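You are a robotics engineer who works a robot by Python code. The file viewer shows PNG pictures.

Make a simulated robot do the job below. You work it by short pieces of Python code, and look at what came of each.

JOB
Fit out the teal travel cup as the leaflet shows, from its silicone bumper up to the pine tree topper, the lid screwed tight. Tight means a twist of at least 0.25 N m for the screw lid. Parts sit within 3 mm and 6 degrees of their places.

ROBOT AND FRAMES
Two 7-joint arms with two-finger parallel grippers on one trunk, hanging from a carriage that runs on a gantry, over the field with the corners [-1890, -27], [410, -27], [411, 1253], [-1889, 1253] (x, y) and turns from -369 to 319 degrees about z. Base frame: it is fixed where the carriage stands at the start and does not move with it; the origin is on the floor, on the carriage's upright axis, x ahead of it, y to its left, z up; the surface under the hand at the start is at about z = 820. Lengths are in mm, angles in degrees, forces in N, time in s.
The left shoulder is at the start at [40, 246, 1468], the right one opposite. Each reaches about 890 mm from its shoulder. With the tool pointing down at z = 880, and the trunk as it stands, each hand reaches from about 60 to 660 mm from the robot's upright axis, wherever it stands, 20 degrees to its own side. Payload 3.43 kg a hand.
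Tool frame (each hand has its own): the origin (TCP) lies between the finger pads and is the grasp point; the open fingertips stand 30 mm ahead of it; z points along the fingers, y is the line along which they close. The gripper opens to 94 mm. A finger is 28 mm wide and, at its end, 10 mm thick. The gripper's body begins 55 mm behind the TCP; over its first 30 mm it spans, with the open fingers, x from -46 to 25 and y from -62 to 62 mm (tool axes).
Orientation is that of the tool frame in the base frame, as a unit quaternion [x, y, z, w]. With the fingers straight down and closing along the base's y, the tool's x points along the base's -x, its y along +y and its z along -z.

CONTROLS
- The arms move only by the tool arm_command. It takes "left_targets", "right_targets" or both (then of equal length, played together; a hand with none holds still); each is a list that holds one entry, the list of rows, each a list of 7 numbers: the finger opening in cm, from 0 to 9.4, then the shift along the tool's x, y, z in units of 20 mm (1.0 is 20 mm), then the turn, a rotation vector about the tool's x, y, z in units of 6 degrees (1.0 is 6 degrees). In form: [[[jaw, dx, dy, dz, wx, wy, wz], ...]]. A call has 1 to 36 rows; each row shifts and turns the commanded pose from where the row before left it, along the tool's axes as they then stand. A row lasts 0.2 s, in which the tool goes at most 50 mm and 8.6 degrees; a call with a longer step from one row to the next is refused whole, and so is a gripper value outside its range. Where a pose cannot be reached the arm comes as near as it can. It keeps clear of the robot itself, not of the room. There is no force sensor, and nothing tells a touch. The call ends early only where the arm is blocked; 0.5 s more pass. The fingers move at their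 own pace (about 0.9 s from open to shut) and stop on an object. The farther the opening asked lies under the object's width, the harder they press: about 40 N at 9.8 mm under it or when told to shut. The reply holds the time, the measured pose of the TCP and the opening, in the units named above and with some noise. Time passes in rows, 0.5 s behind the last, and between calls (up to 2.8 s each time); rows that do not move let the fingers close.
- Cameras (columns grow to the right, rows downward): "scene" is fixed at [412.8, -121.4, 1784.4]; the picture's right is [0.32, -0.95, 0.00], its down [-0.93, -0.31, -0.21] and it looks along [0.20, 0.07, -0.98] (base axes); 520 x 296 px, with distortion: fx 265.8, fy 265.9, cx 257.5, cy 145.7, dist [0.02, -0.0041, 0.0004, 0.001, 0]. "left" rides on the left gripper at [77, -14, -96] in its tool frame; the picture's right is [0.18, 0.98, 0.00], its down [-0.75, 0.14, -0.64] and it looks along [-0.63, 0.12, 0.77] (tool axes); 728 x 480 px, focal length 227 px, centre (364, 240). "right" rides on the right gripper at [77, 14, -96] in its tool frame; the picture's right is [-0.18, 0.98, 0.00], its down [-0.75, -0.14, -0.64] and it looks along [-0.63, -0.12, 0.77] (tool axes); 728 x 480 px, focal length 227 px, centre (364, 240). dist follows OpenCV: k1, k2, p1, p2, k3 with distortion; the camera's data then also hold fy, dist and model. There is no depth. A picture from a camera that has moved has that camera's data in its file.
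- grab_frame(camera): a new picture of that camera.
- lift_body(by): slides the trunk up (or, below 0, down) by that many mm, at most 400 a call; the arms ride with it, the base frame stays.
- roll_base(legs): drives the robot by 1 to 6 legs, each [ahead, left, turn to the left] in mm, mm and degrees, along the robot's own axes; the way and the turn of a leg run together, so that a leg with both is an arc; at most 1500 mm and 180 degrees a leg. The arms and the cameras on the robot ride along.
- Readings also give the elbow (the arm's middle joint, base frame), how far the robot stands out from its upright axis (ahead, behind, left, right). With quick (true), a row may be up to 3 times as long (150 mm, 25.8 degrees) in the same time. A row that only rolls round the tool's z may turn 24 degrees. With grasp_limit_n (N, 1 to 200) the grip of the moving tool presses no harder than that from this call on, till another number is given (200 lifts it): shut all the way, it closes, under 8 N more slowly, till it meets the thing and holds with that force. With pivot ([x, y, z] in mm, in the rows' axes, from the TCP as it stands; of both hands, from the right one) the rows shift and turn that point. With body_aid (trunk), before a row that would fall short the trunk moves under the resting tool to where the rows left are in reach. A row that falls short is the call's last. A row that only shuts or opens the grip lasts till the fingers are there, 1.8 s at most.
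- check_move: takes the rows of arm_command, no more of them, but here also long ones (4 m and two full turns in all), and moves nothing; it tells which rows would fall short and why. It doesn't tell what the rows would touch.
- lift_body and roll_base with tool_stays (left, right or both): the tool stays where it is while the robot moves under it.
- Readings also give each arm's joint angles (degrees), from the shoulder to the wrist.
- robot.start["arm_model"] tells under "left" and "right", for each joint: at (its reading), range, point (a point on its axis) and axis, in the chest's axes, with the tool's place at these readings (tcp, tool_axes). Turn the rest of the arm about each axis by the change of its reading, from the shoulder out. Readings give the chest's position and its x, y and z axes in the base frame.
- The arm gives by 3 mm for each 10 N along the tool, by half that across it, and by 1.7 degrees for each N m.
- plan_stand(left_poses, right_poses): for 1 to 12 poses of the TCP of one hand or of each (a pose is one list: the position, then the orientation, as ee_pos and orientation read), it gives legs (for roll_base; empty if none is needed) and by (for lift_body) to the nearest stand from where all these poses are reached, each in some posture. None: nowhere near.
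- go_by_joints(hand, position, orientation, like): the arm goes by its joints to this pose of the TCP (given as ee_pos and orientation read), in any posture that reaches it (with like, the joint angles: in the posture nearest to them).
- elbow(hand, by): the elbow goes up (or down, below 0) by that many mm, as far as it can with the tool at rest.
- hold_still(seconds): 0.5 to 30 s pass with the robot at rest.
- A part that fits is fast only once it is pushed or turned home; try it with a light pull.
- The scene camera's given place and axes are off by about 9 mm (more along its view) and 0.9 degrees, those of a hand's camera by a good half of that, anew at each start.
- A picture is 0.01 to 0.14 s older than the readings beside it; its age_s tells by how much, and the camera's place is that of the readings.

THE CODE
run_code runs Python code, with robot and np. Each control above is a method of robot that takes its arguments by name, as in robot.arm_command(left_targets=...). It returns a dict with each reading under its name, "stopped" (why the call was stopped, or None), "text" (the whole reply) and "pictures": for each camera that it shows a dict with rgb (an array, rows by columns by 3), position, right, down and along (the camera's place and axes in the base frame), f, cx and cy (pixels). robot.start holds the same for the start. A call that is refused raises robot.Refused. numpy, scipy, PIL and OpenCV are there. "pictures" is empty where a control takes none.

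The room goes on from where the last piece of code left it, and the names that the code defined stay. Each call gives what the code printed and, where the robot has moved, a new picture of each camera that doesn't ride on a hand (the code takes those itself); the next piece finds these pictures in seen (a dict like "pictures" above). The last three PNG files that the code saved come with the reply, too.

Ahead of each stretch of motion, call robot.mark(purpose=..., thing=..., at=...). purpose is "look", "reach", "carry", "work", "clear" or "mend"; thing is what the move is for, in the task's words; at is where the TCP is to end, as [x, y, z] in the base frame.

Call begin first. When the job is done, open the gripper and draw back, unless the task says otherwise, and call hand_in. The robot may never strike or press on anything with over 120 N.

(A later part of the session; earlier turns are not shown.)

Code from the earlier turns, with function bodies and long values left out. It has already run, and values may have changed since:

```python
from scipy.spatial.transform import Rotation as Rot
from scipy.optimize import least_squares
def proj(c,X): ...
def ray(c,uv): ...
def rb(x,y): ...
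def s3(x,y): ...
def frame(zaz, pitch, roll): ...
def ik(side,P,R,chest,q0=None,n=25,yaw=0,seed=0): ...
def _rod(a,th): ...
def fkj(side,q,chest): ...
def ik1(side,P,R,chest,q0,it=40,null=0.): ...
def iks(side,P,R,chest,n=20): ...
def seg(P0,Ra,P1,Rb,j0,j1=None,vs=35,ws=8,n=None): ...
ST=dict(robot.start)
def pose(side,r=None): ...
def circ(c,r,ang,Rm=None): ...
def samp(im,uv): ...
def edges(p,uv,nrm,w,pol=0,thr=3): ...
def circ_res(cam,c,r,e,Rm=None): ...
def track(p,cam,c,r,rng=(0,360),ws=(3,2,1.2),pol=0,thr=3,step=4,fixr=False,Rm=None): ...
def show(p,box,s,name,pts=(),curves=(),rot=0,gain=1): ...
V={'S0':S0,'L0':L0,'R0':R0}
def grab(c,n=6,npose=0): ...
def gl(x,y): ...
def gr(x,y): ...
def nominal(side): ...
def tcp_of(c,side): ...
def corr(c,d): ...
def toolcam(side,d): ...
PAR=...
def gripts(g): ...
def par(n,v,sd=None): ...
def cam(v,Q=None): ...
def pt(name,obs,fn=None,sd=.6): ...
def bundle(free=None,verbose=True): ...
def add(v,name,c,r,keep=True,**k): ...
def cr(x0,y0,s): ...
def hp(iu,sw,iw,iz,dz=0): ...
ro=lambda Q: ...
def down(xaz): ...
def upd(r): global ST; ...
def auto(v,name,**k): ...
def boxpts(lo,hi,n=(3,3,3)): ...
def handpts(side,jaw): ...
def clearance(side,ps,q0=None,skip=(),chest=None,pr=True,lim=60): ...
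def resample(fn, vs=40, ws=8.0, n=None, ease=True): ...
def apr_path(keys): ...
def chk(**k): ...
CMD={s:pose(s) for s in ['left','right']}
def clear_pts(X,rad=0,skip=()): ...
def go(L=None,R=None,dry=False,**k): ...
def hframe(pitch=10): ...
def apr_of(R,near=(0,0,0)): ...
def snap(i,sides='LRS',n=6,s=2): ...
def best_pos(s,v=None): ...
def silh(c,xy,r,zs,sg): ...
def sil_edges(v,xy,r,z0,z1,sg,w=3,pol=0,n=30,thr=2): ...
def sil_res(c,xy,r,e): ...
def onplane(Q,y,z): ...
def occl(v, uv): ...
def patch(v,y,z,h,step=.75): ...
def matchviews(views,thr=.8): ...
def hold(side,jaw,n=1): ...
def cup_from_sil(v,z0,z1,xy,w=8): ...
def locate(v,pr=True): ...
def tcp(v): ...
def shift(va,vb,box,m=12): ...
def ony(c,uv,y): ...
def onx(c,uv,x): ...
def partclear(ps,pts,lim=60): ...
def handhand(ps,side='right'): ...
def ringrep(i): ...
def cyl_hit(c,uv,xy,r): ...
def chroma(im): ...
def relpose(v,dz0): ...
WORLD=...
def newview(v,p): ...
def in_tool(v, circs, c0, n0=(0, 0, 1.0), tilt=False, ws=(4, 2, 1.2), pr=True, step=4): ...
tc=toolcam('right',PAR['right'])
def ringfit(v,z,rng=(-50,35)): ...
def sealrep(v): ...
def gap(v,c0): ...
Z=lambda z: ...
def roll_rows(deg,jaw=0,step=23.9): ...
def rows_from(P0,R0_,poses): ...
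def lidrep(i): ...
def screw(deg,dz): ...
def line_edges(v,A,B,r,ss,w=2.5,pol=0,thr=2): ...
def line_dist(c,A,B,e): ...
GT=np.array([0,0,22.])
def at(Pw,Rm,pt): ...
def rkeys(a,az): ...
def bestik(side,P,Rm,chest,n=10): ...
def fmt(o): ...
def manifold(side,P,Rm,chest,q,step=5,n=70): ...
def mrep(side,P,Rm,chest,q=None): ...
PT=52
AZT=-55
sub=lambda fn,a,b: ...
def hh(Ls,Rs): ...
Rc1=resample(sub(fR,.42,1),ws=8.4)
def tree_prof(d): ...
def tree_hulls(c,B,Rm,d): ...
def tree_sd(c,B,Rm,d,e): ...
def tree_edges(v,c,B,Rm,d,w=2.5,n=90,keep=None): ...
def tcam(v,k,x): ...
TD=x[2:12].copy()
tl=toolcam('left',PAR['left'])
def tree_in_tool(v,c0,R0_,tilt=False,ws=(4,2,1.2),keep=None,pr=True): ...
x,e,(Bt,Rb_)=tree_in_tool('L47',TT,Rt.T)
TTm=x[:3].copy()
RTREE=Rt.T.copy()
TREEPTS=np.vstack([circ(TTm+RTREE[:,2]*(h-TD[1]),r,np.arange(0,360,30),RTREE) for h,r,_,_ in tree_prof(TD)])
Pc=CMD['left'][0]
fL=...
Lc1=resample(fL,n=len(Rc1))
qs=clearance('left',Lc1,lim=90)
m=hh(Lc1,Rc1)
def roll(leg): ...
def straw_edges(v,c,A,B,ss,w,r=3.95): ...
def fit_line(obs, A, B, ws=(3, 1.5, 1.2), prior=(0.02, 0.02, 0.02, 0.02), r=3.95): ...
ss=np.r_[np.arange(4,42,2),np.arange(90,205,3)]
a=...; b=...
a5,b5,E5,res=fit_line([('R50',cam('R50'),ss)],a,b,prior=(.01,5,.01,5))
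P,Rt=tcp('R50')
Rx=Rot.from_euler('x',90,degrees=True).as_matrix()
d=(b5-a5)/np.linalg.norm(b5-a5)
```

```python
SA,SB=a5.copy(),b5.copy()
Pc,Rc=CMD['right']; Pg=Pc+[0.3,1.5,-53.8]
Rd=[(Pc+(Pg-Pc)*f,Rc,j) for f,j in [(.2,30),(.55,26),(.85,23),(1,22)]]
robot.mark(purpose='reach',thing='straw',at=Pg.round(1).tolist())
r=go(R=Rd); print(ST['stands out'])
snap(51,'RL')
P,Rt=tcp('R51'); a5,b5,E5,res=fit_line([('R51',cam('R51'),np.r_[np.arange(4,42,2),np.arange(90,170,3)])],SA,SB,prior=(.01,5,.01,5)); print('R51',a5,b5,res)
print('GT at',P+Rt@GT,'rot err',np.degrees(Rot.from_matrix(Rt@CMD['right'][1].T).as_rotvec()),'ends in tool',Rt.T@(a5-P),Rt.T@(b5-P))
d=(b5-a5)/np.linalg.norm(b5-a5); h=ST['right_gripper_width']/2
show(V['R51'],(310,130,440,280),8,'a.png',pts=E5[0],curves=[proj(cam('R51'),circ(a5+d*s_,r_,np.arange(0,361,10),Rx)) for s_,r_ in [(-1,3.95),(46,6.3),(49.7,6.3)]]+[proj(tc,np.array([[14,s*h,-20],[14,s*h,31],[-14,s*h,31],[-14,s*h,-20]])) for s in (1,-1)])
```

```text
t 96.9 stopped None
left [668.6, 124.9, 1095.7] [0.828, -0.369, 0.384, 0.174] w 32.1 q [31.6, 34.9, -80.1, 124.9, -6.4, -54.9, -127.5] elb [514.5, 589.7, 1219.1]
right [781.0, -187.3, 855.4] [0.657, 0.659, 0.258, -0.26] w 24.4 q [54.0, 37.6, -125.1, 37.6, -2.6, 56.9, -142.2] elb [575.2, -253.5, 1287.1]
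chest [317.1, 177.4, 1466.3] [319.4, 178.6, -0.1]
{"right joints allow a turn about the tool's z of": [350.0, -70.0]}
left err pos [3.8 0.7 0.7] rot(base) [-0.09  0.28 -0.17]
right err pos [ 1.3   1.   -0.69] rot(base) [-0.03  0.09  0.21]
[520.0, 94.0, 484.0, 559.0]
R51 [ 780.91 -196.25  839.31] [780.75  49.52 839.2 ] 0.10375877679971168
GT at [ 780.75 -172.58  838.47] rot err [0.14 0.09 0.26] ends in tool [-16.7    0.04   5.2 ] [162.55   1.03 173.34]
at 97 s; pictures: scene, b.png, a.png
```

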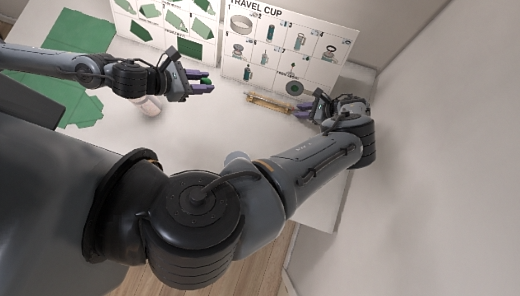

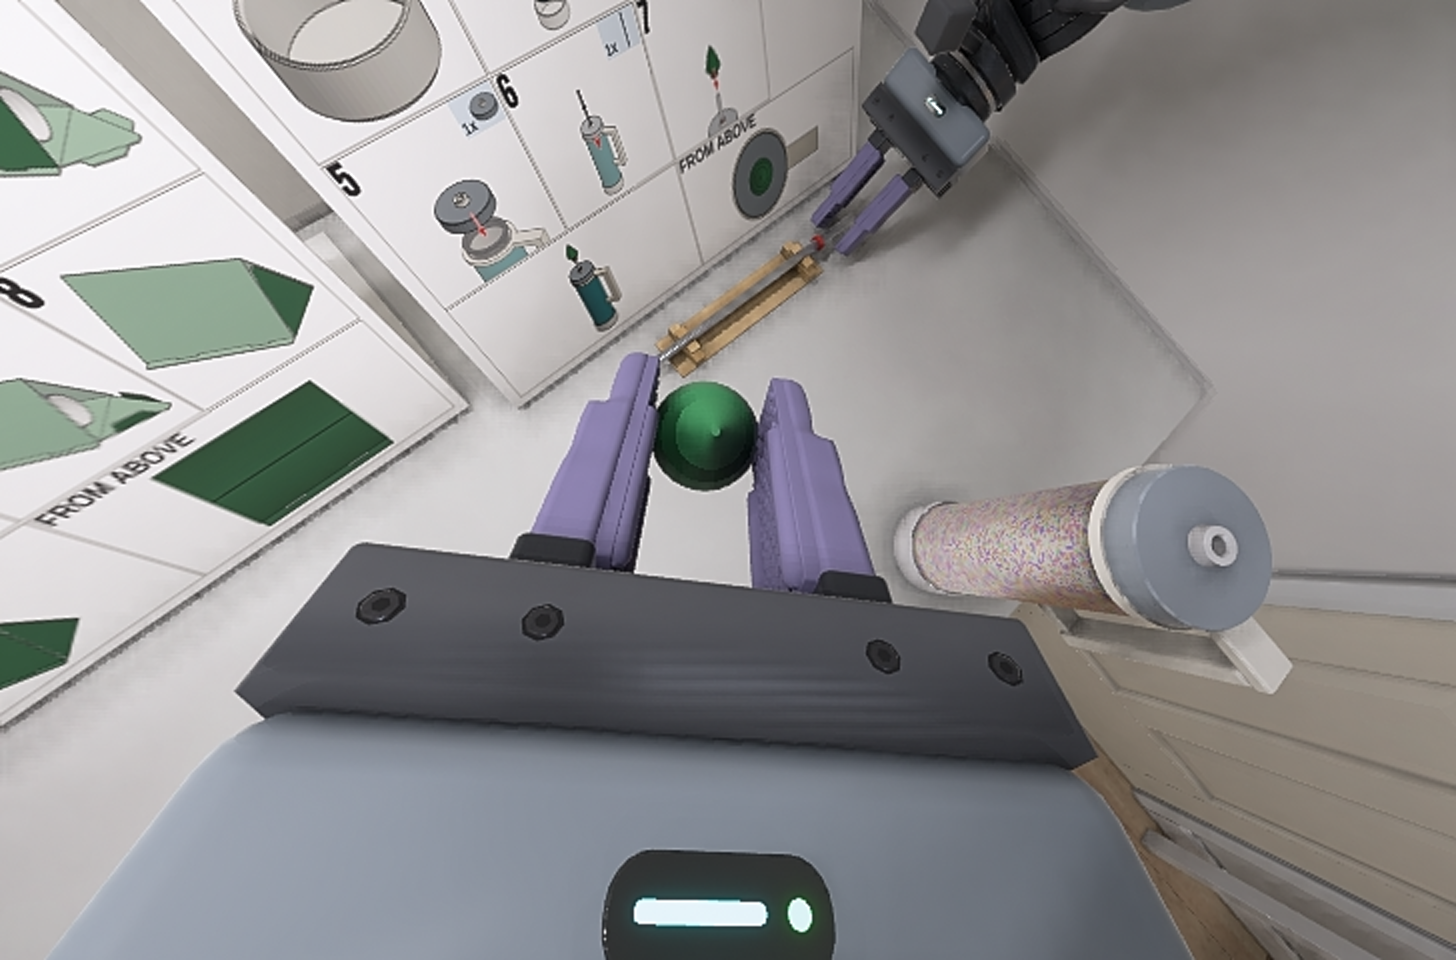

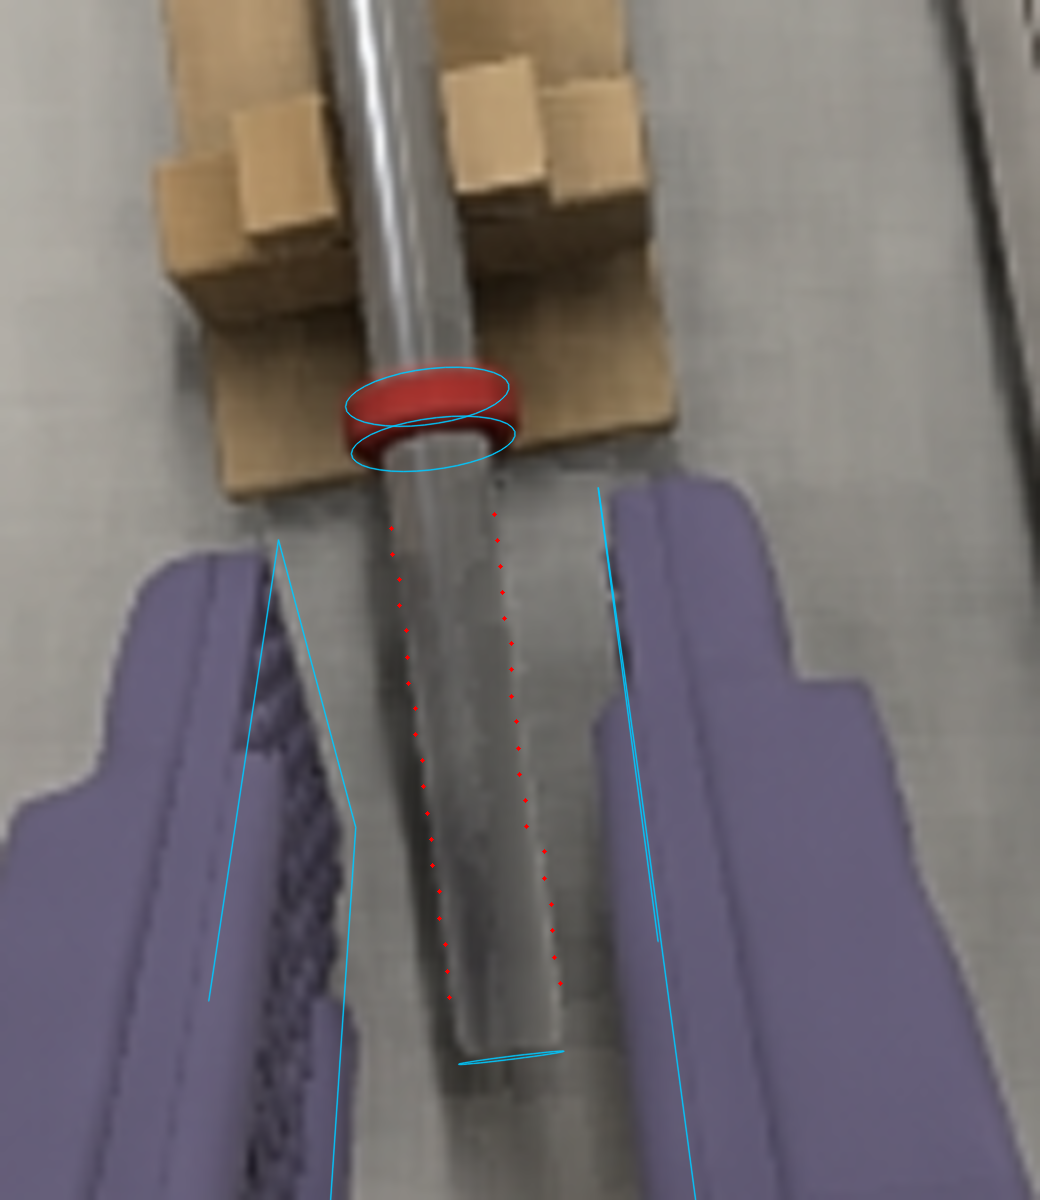

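```python
u=np.array([310+340/8,130+1003/8]); dr=ray(tc,u)[0]; print('rail end',tc['t']+dr*((-11.5-tc['t'][1])/dr[1]))
robot.mark(purpose='reach',thing='straw',at=CMD['right'][0].round(1).tolist())
r=go(R=hold('right',0),grasp_limit_n=25)
snap(52,'R')
P,Rt=tcp('R52'); a6,b6,E6,res=fit_line([('R52',cam('R52'),np.r_[np.arange(53,64,2),np.arange(90,170,3)])],a5,b5,prior=(.01,5,.01,5)); print('R52',a6,b6,res)
print('ends in tool',Rt.T@(a6-P),Rt.T@(b6-P)); print('collar',shift('R51','R52',(352,172,378,184)),'rest',shift('R51','R52',(328,138,350,160)))
show(V['R52'],(310,100,440,280),7,'a.png',pts=E6[0])
```

```text
rail end [-11.5  -11.5    5.98]
t 98.6 stopped None
left [668.6, 125.0, 1095.6] [0.828, -0.369, 0.384, 0.174] w 32.1 q [31.6, 34.9, -80.1, 124.9, -6.4, -54.9, -127.5] elb [514.5, 589.7, 1219.1]
right [781.1, -187.2, 855.4] [0.657, 0.658, 0.259, -0.261] w 6.8 q [54.0, 37.6, -125.1, 37.6, -2.6, 56.9, -142.2] elb [574.3, -257.3, 1282.6]
chest [317.1, 177.4, 1466.3] [319.4, 178.6, -0.1]
{"right joints allow a turn about the tool's z of": [350.0, -70.0]}
left err pos [3.8 0.8 0.6] rot(base) [-0.09  0.28 -0.17]
right err pos [ 1.4   1.1  -0.69] rot(base) [0.15 0.12 0.13]
R52 [ 780.65 -196.25  839.31] [780.06  49.52 839.2 ] 0.08484354390050797
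ends in tool [-16.72  -0.3    5.13] [162.47   0.18 173.35]
collar [-0.86  0.14  0.97] rest [-0.25  0.23  0.98]
at 99 s; pictures: scene, a.png
```

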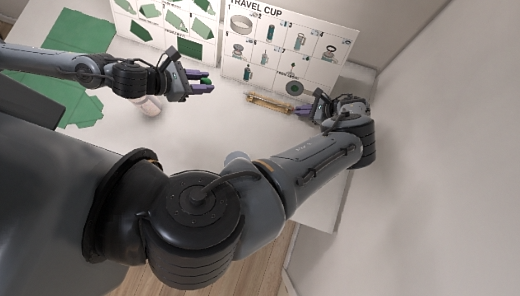

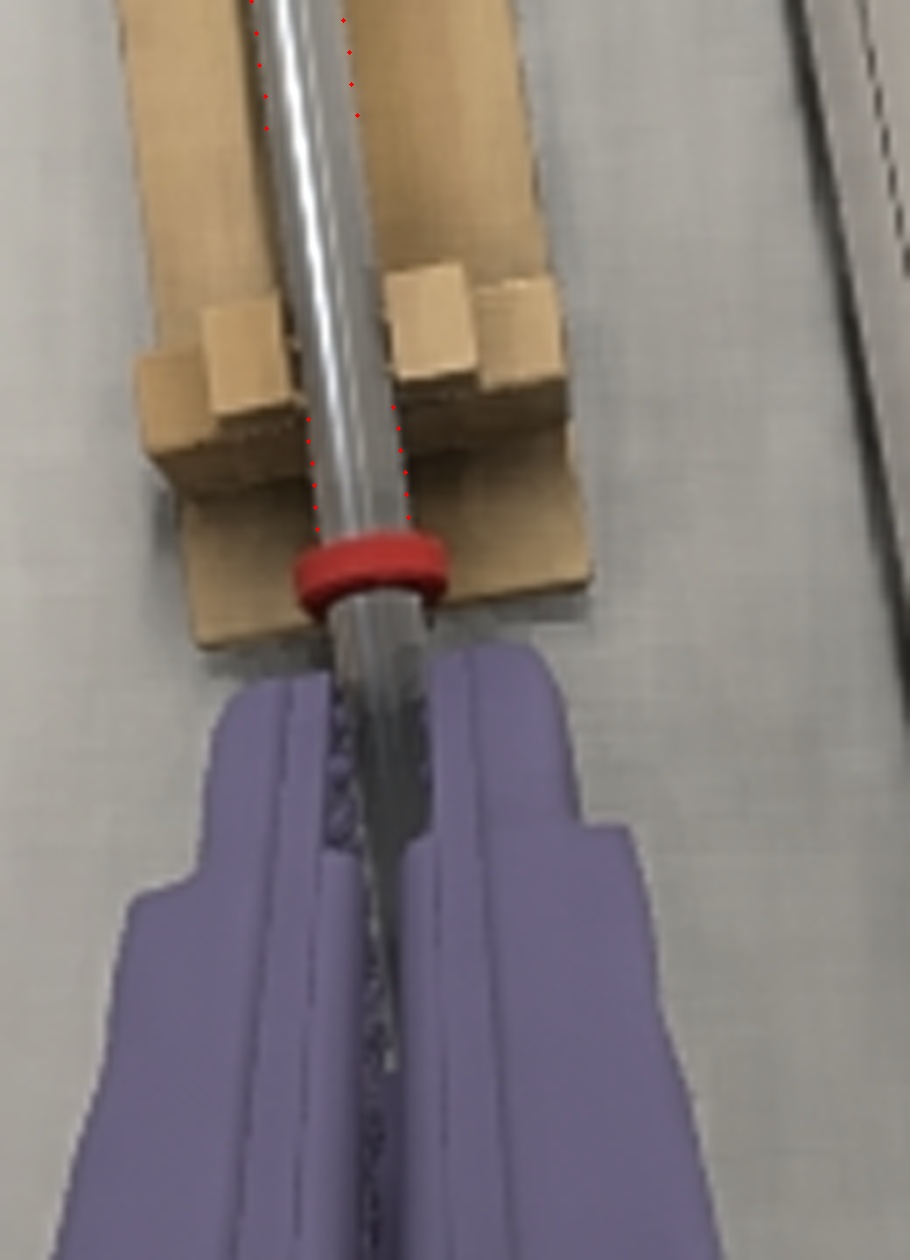

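```python
STA=Rt.T@(a6-P); STB=Rt.T@(b6-P); DS=(STB-STA)/np.linalg.norm(STB-STA); print(STA,STB,DS,np.degrees(np.arctan2(DS[2],DS[0])))
STRAWPTS=STA+np.outer(np.linspace(0,245.8,15),DS)
GP=STA+DS*23.2   # the grip point on the straw's axis
Pc,Rc=CMD['right']
Rl=[(Pc+[0,0,h],Rc,0) for h in (5,16,34,46)]
ch1=np.array(ST['chest position']); clearance('right',Rl,lim=70); print(mrep('right',*Rl[-1][:2],ch1,ST['right_joint angles']))
LEG=np.array([-203,81,0.]); ch2=ch1+LEG
for f in (0,.5,1): 
    clearance('right',[(Rl[-1][0]+LEG*f,Rc,7)],chest=ch1+LEG*f,lim=70); partclear([(Rl[-1][0]+LEG*f,Rc,7)],STRAWPTS); clearance('left',[(CMD['left'][0]+LEG*f,CMD['left'][1],32)],chest=ch1+LEG*f,lim=100)
def pt_path(keys,pt):
    fn=apr_path(keys)
    def g(s):
        X,Rm,j=fn(s); return X-Rm@pt,Rm,j
    return g
G0=Rl[-1][0]+LEG+Rc@GP; AZS=80
def erect(G0,Gend): return pt_path([(0,*G0,90,47,0,0),(.28,588,-86,1035,88,46,42,0),(.58,562,-66,1195,84,45,102,0),(.85,512,-50,1272,81,44,155,0),(1,*Gend,AZS,43.2,180,0)],GP)
Re=resample(erect(G0,[493.5,-45,1276]),ws=8.3); print(len(Re))
qs=clearance('right',[(a,b,7) for a,b,_ in Re],chest=ch2,lim=70); partclear(Re,STRAWPTS)
for (P_,Rm,j),(q,e,el) in list(zip(Re,qs))[::3]+[(Re[-1],qs[-1])]: print(P_.round(),round(e,1),q.round(),el.round(),mrep('right',P_,Rm,ch2,q))
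print(Re[-1][1]@DS)
```

```text
[-16.72  -0.3    5.13] [162.47   0.18 173.35] [0.73 0.   0.68] 43.19044102752546
right hand-rest2 6@0; hand-table 11@0; hand-board 12@0; arm-wall 50@1; wrist-wall 53@0; wrist-board 56@0; hand-rest 60@0
n19 m23 q[63, 47, -124, 55, -13, 50, -148] elbY -298..-285 j5y -327
right hand-board 31@0; hand-rest2 33@0; arm-wall 50@0; hand-table 52@0; wrist-wall 53@0
part rest2 36.6@0; rest 41.5@0
left 
right hand-table 52@0
part 
left 
right hand-cup 35@0; hand-neck 38@0; hand-table 52@0; hand-grom 68@0
part cup 41.2@0; neck 44.6@0
left 
24
right hand-cup 38@1; arm-wall 40@23; hand-neck 41@1; hand-table 67@0; hand-grom 69@2
part grom 14.4@23; neck 20.4@23; cup 34.4@23; stub 49.1@23
[ 580. -107.  918.] 0.0 [  67.   48. -128.   58.  -11.   50. -141.] [ 371. -224. 1352.] n20 m25 q[65, 49, -122, 58, -17, 49, -146] elbY -225..-213 j5y -245
[ 587. -104. 1004.] 0.0 [  74.   59. -116.   73.  -32.   44. -127.] [ 343. -262. 1397.] n34 m40 q[68, 59, -106, 71, -40, 42, -132] elbY -263..-226 j5y -276
[ 586.  -99. 1078.] 0.0 [  75.   66. -102.   83.  -47.   39. -105.] [ 310. -286. 1417.] n32 m39 q[77, 66, -106, 83, -45, 39, -104] elbY -286..-259 j5y -266
[ 577.  -91. 1145.] 0.0 [ 75.  73. -91.  92. -55.  36. -77.] [ 278. -303. 1432.] n32 m37 q[89, 73, -110, 94, -47, 38, -73] elbY -303..-281 j5y -256
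[ 563.  -82. 1201.] 0.0 [ 76.  78. -84. 101. -59.  35. -48.] [ 252. -313. 1445.] n33 m33 q[101, 78, -114, 102, -50, 37, -44] elbY -313..-295 j5y -246
[ 544.  -75. 1245.] 0.0 [ 77.  83. -79. 108. -61.  35. -18.] [ 227. -320. 1456.] n36 m30 q[110, 83, -116, 109, -54, 37, -16] elbY -320..-305 j5y -237
[ 519.  -68. 1280.] 0.0 [ 78.  88. -75. 116. -61.  36.  11.] [ 198. -325. 1465.] n41 m25 q[120, 88, -118, 116, -59, 37, 12] elbY -325..-310 j5y -229
[ 499.  -62. 1289.] 0.0 [ 77.  92. -73. 121. -59.  36.  39.] [ 175. -327. 1471.] n60 m23 q[123, 92, -118, 121, -61, 36, 38] elbY -327..-189 j5y -224
[ 491.  -60. 1291.] 0.0 [ 75.  94. -72. 123. -57.  36.  52.] [ 164. -328. 1473.] n58 m22 q[129, 94, -124, 122, -62, 35, 51] elbY -328..-194 j5y -223
[-0.  0. -1.]
at 99 s; pictures: none, as the robot has not moved
```

```python
robot.mark(purpose='carry',thing='straw',at=Rl[-1][0].round(1).tolist())
r=go(R=Rl)
snap(53,'RL')
print('collar',shift('R52','R53',(352,172,378,184)))
a7,b7,E7,res=fit_line([('R53',tc,np.r_[np.arange(53,64,2),np.arange(90,170,3)])],STA,STB,prior=(.01,.01,.01,.01)); print(a7,b7,res)
show(V['L53'],(290,80,470,210),7,'b.png',curves=[proj(cam('L53'),np.array([tcp('R53')[0]+tcp('R53')[1]@p for p in (STA,STB)]))])
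```

```text
t 100.0 stopped None
left [668.6, 125.1, 1095.6] [0.828, -0.369, 0.384, 0.174] w 32.1 q [31.6, 34.9, -80.1, 124.9, -6.4, -54.9, -127.5] elb [514.5, 589.7, 1219.1]
right [781.4, -188.8, 901.6] [0.657, 0.658, 0.259, -0.26] w 6.7 q [64.1, 45.4, -129.3, 53.9, -5.9, 51.3, -142.9] elb [577.5, -293.9, 1339.6]
chest [317.0, 177.5, 1466.3] [319.4, 178.6, -0.1]
{"right joints allow a turn about the tool's z of": [360.0, -50.0]}
left err pos [3.8 0.9 0.6] rot(base) [-0.09  0.28 -0.17]
right err pos [ 1.7  -0.5  -0.49] rot(base) [0.08 0.05 0.11]
collar [-0.28 -0.1   0.65]
[-27.12  -2.37  16.22] [171.18   1.38 164.07] 0.14093233198248134
at 100 s; pictures: scene, a.png, b.png
```

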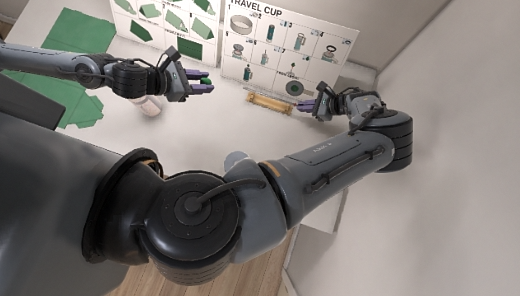

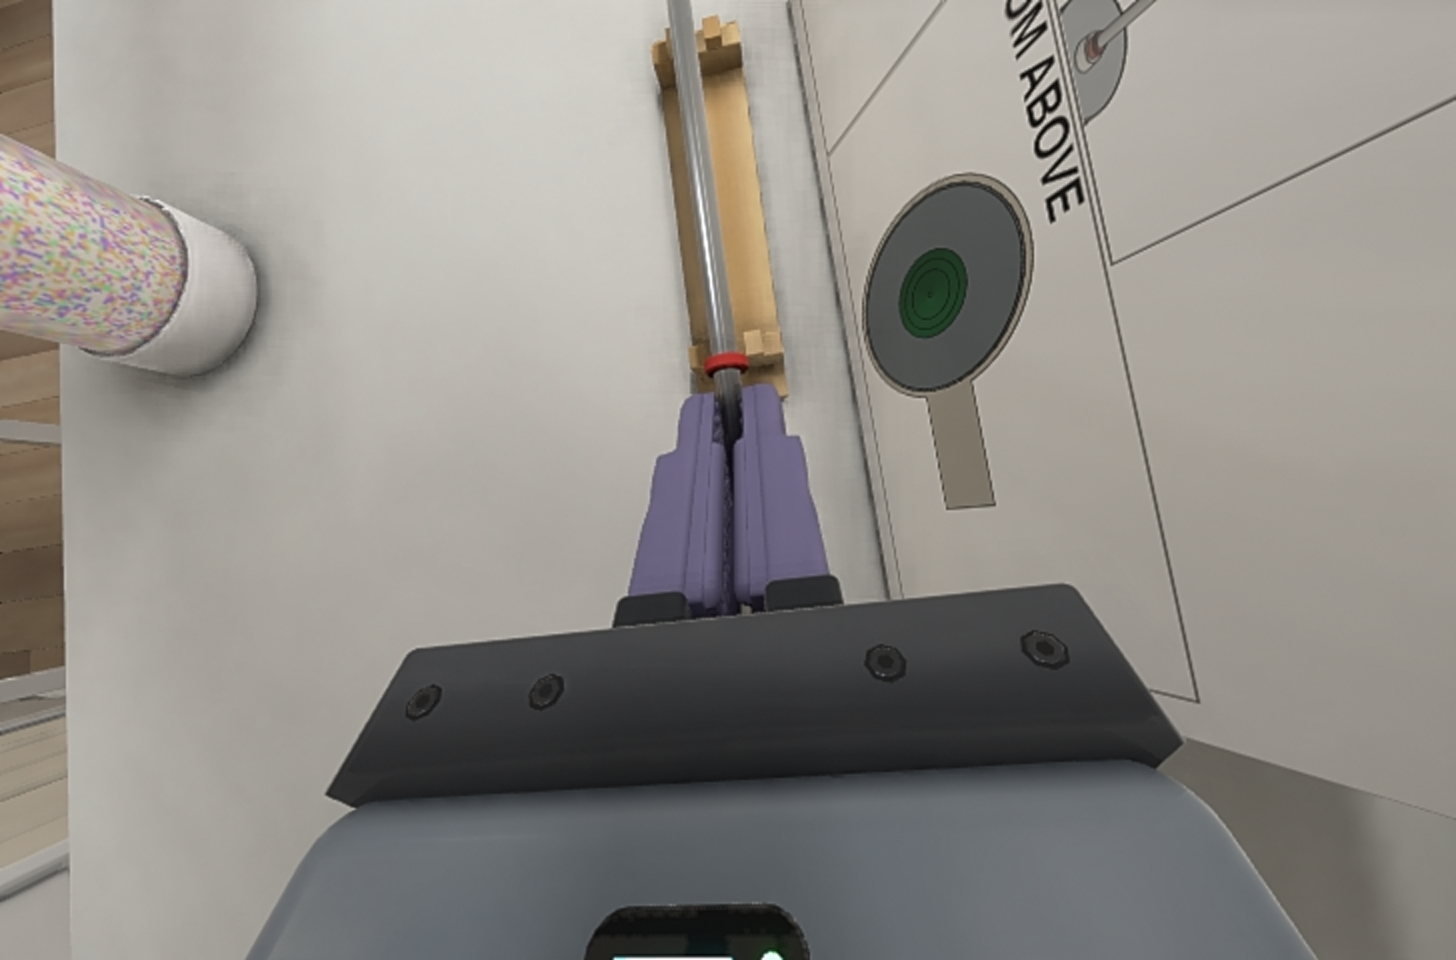

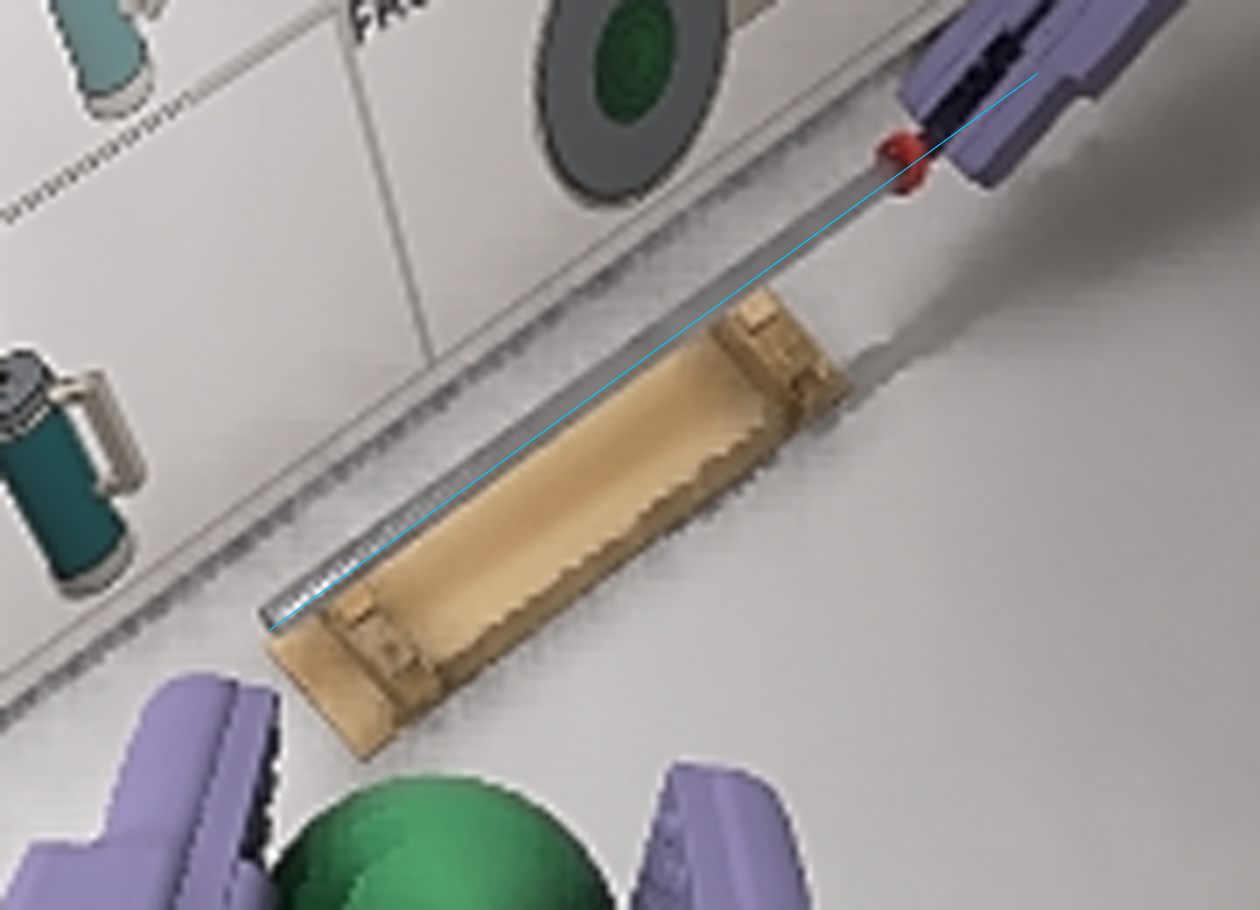

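```python
def roll(leg):
    p0={s:pose(s) for s in CMD}; r=upd(robot.roll_base(legs=[leg]))
    dR=Rot.concatenate([Rot.from_matrix(pose(s)[1]@p0[s][1].T) for s in CMD]).mean().as_rotvec()[2]; Rz=Rot.from_euler('z',dR).as_matrix(); print('yaw',np.degrees(dR))
    for s in ['left','right']:
        P,Rm=CMD[s]; CMD[s]=(pose(s)[0]-Rz@(p0[s][0]-P),Rz@Rm); print(s,'cmd',CMD[s][0],'moved',pose(s)[0]-p0[s][0])
    return r
CMD['left']=(CMD['left'][0]+[2.4,0,0],CMD['left'][1])
robot.mark(purpose='carry',thing='straw',at=(CMD['right'][0]+[-203,86,0]).round(1).tolist())
r=roll([-203,86,0])
snap(54,'RL')
```

```text
t 101.9 stopped None
left [467.5, 212.9, 1094.7] [0.829, -0.366, 0.386, 0.172] w 32.1 q [31.6, 34.9, -80.1, 124.9, -6.4, -54.9, -127.5] elb [316.9, 678.8, 1218.8]
right [583.0, -99.5, 901.0] [0.655, 0.66, 0.258, -0.261] w 6.7 q [64.2, 45.3, -129.3, 54.0, -5.9, 51.2, -142.9] elb [378.9, -206.9, 1335.0]
chest [117.1, 264.2, 1468.2] [118.2, 258.5, 0.1]
yaw 0.4080433205560938
left cmd [ 466.11  211.99 1094.1 ] moved [-201.1   87.8   -0.9]
right cmd [581.3  -99.02 901.49] moved [-198.4   89.3   -0.6]
at 102 s; pictures: scene, a.png, b.png
```

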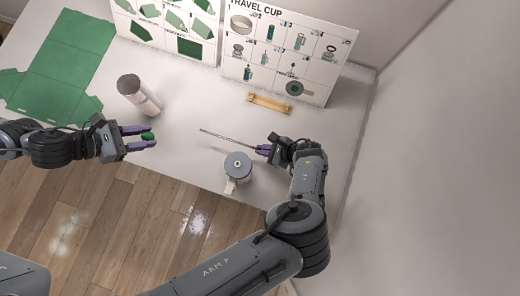

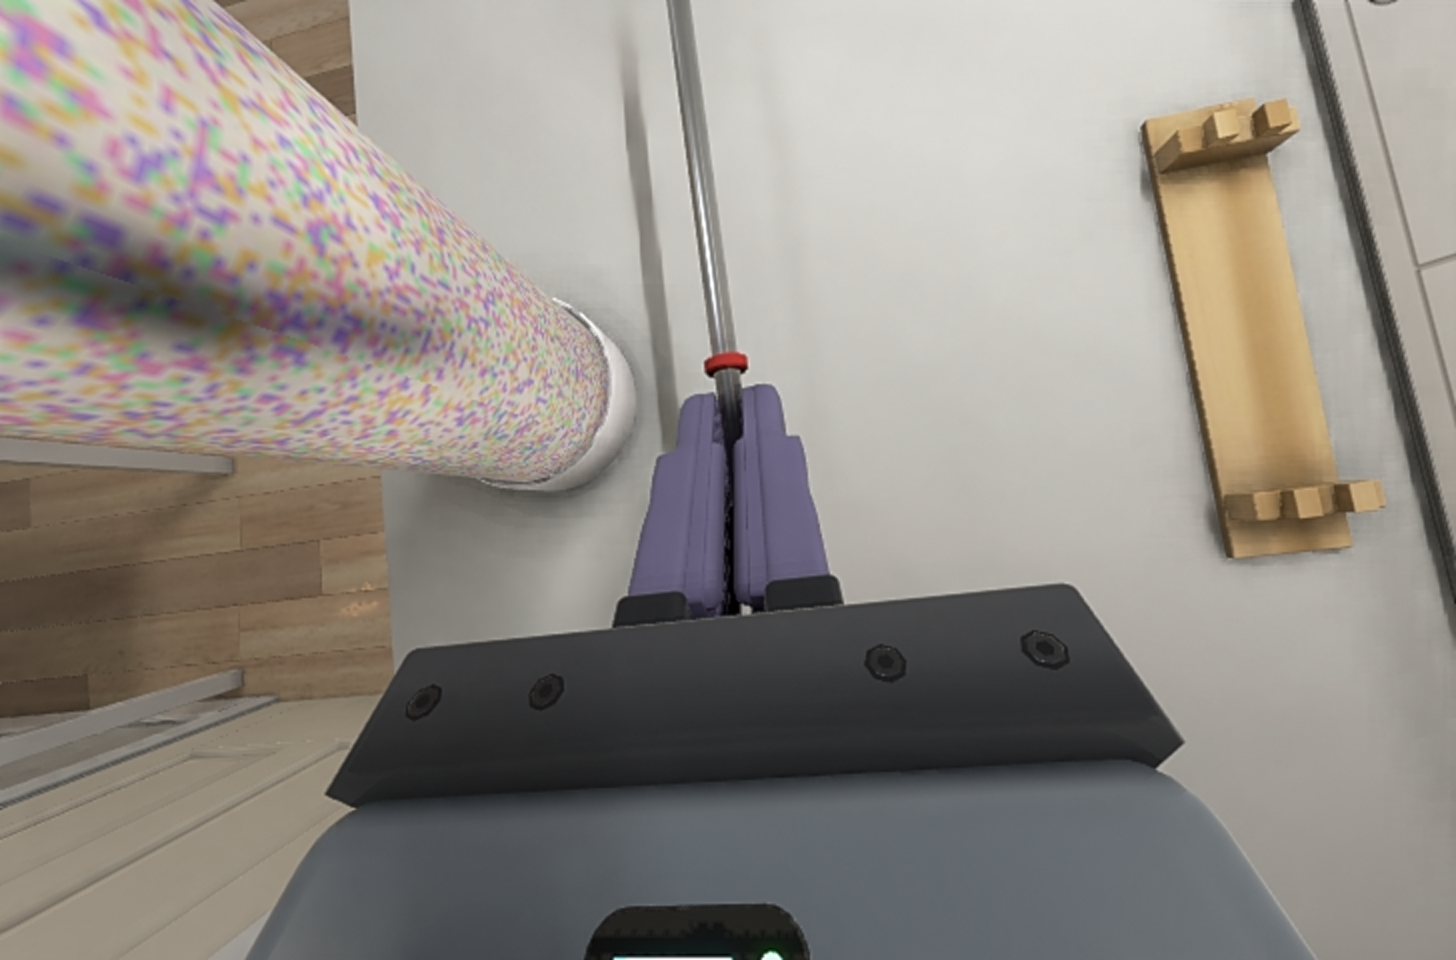

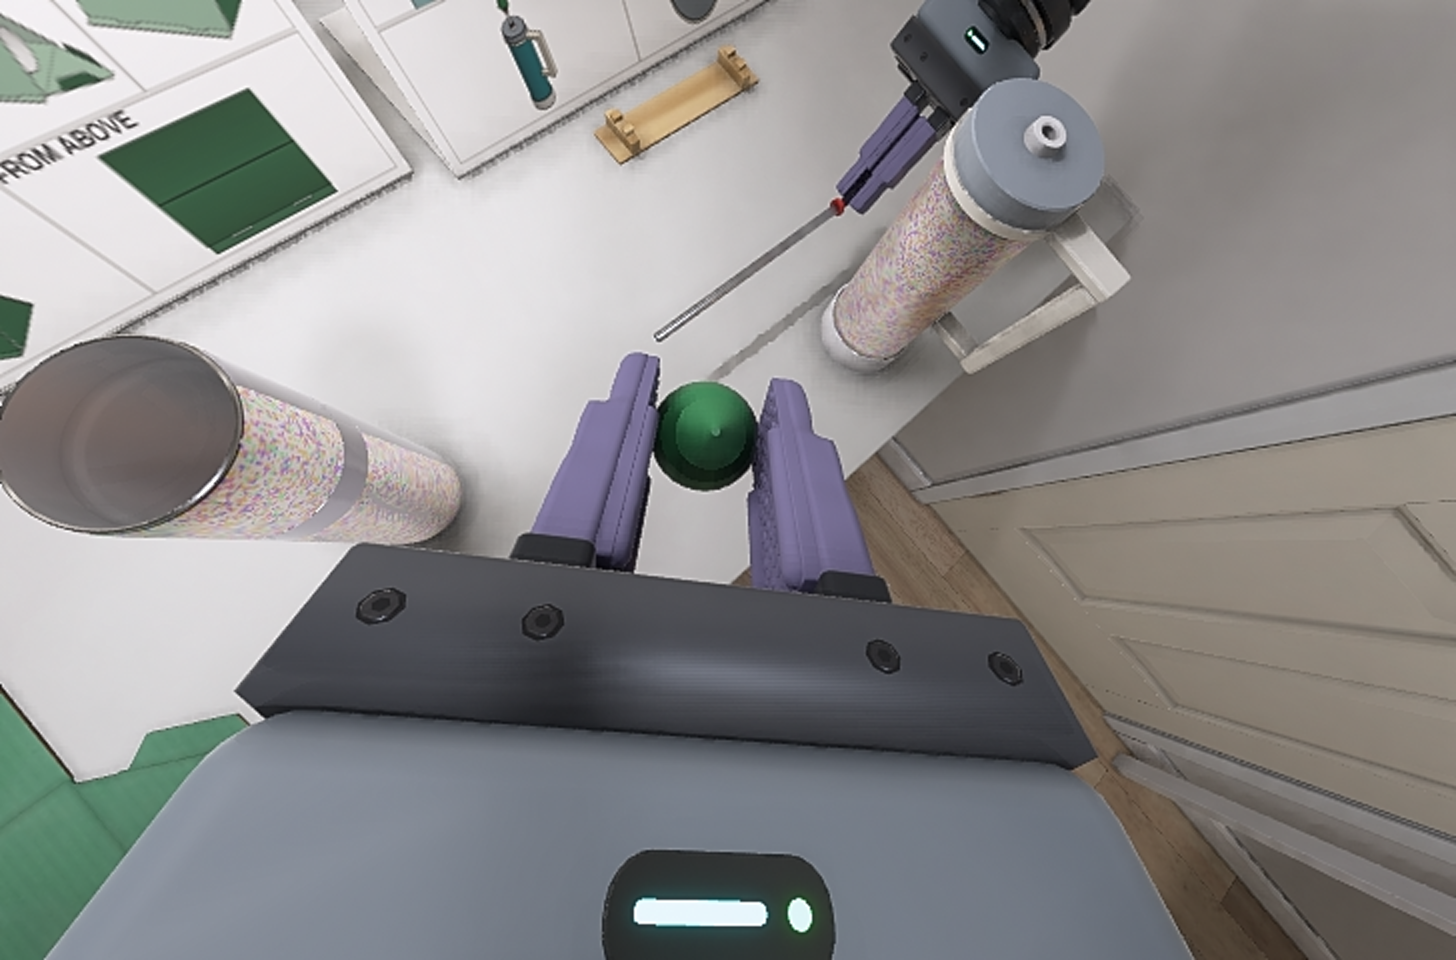

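```python
Pc,Rc=CMD['right']; G0=Pc+Rc@GP; a0=apr_of(Rc,(90,47,0)); print(G0,a0, np.degrees(Rot.from_matrix(pose('right')[1]@Rc.T).as_rotvec()),np.degrees(Rot.from_matrix(pose('left')[1]@CMD['left'][1].T).as_rotvec()))
fe=pt_path([(0,*G0,*a0,0),(.28,588,-84,1035,88,46,42,0),(.58,562,-66,1195,84,45,102,0),(.85,512,-50,1272,81,44,155,0),(1,492.6,-45,1275,AZS,43.2,180,0)],GP)
Re=resample(fe,ws=8.3); n=len(Re)
Pl,Rl_=CMD['left']; al=apr_of(Rl_,(-48,40,0)); T0=Pl+Rl_@TTm
W1=(492,70,1066,-62,36,0); W2=(441,-3,1056,-42,36,0)
fw=pt_path([(0,*T0,*al,0),(1,*W1,0)],TTm)
Le=hold('left',0,n-12)+resample(fw,n=12)
fw2=pt_path([(0,*W1,0),(1,*W2,0)],TTm); Le2=resample(fw2,vs=25,ws=6)
qs=clearance('right',[(a,b,7) for a,b,_ in Re],lim=70); partclear(Re,STRAWPTS)
ql=clearance('left',[(a,b,32) for a,b,_ in Le+Le2],lim=70); partclear(Le+Le2,TREEPTS); print(ql[n-1],ql[-1])
def sh(Ls,Rs): 
    m=[np.linalg.norm((np.vstack([handpts('left',32),TREEPTS])@a[1].T+a[0])[:,None]-(np.vstack([handpts('right',7),STRAWPTS])@b[1].T+b[0])[None],axis=2).min() for a,b in zip(Ls,Rs)]
    print('left+topper to right+straw',round(min(m),1),'@',int(np.argmin(m))); return min(m)
sh(Le,Re); sh(Le2,[Re[-1]]*len(Le2)); sh([Le2[-1]]*8,[(Re[-1][0]-[0,0,30*k],Re[-1][1],0) for k in range(8)])
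for Pw,Rw,_ in (Le[-1],Le2[-1]):
    X=(np.array([[493.3,-45,1038.5],[493.3,-45,1053],[493.3,-45,1100],[493.3,-45,1130]])-Pw)@Rw; print(proj(tl,X).round(),Pw+Rw@tl['t'])
go(L=Le,R=Re,dry=True)
```

```text
[580.94 -84.54 886.26] (np.float64(90.40804332055609), np.float64(47.0), np.float64(-3.7120822354544504e-14)) [0.08 0.08 0.06] [-0.1   0.11 -0.12]
right hand-cup 33@1; hand-neck 36@1; arm-wall 46@23; hand-grom 65@2; hand-table 67@0
part grom 13.4@23; neck 19.4@23; cup 33.4@23; stub 47.8@23
left hand-stub 28@28; hand-bar 30@28; hand-neck 31@28; hand-cup 37@28; hand-grom 51@28
part neck 20.7@28; stub 28.4@28; cup 29.8@28; bar 38.5@28; grom 46.4@28
(array([  49.5 ,   16.46,  -93.9 ,  105.39,  -10.78,  -41.31, -116.9 ]), np.float64(0.0036841396499406784), array([ 409.52,  576.42, 1249.87])) (array([  48.47,   -4.31, -109.15,   95.6 ,   17.3 ,  -66.8 , -115.47]), np.float64(0.0014665524691385835), array([ 401.55,  455.45, 1238.05]))
left+topper to right+straw 89.0 @ 23
left+topper to right+straw 50.4 @ 4
left+topper to right+straw 29.4 @ 7
[[422. 128.]
 [430. 115.]
 [463.  59.]
 [498.  -2.]] [ 478.66  115.58 1200.7 ]
[[356. 142.]
 [358. 129.]
 [371.  65.]
 [386. -11.]] [ 412.88   35.27 1190.7 ]
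CHECK: every row is in reach
at 102 s; pictures: scene
```

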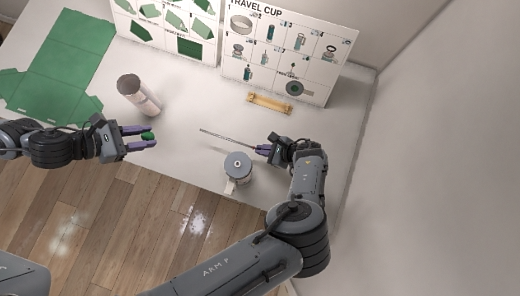

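```python
robot.mark(purpose='carry',thing='straw',at=Re[-1][0].round(1).tolist())
r=go(L=Le,R=Re); print(ST['stands out'])
snap(55,'LR')
Pr,Rr=tcp('R55'); print('tip by right arm',Pr+Rr@STB,'dir',Rr@DS)
u=proj(cam('L55'),[493.3,-45,1045])[0].astype(int); show(V['L55'],(u[0]-55,u[1]-75,u[0]+55,u[1]+45),9,'c.png',curves=[proj(cam('L55'),np.array([Pr+Rr@(STB-DS*60),Pr+Rr@STB]))])
```

```text
t 107.7 stopped None
left [485.3, 84.1, 1084.2] [0.764, -0.46, 0.387, 0.235] w 32.1 q [37.2, 16.4, -80.5, 105.4, -16.3, -42.7, -128.0] elb [362.8, 576.7, 1206.2]
right [493.8, -61.7, 1290.0] [-0.588, 0.703, 0.256, 0.306] w 6.7 q [97.2, 94.0, -93.5, 121.9, -59.3, 36.4, 50.0] elb [164.1, -324.6, 1465.4]
chest [116.6, 264.4, 1468.2] [117.0, 260.4, 0.0]
{"left joints allow a turn about the tool's z of": [110.0, -140.0], "right joints allow a turn about the tool's z of": [120.0, -220.0]}
left err pos [ 0.28  0.81 -0.13] rot(base) [ 0.07  0.23 -0.19]
right err pos [ 4.08 -1.79  0.47] rot(base) [ 0.25 -0.04 -0.18]
[419.0, 94.0, 373.0, 654.0]
tip by right arm [ 495.99  -45.52 1052.95] dir [-0.  0. -1.]
at 108 s; pictures: scene, a.png, b.png, c.png
```

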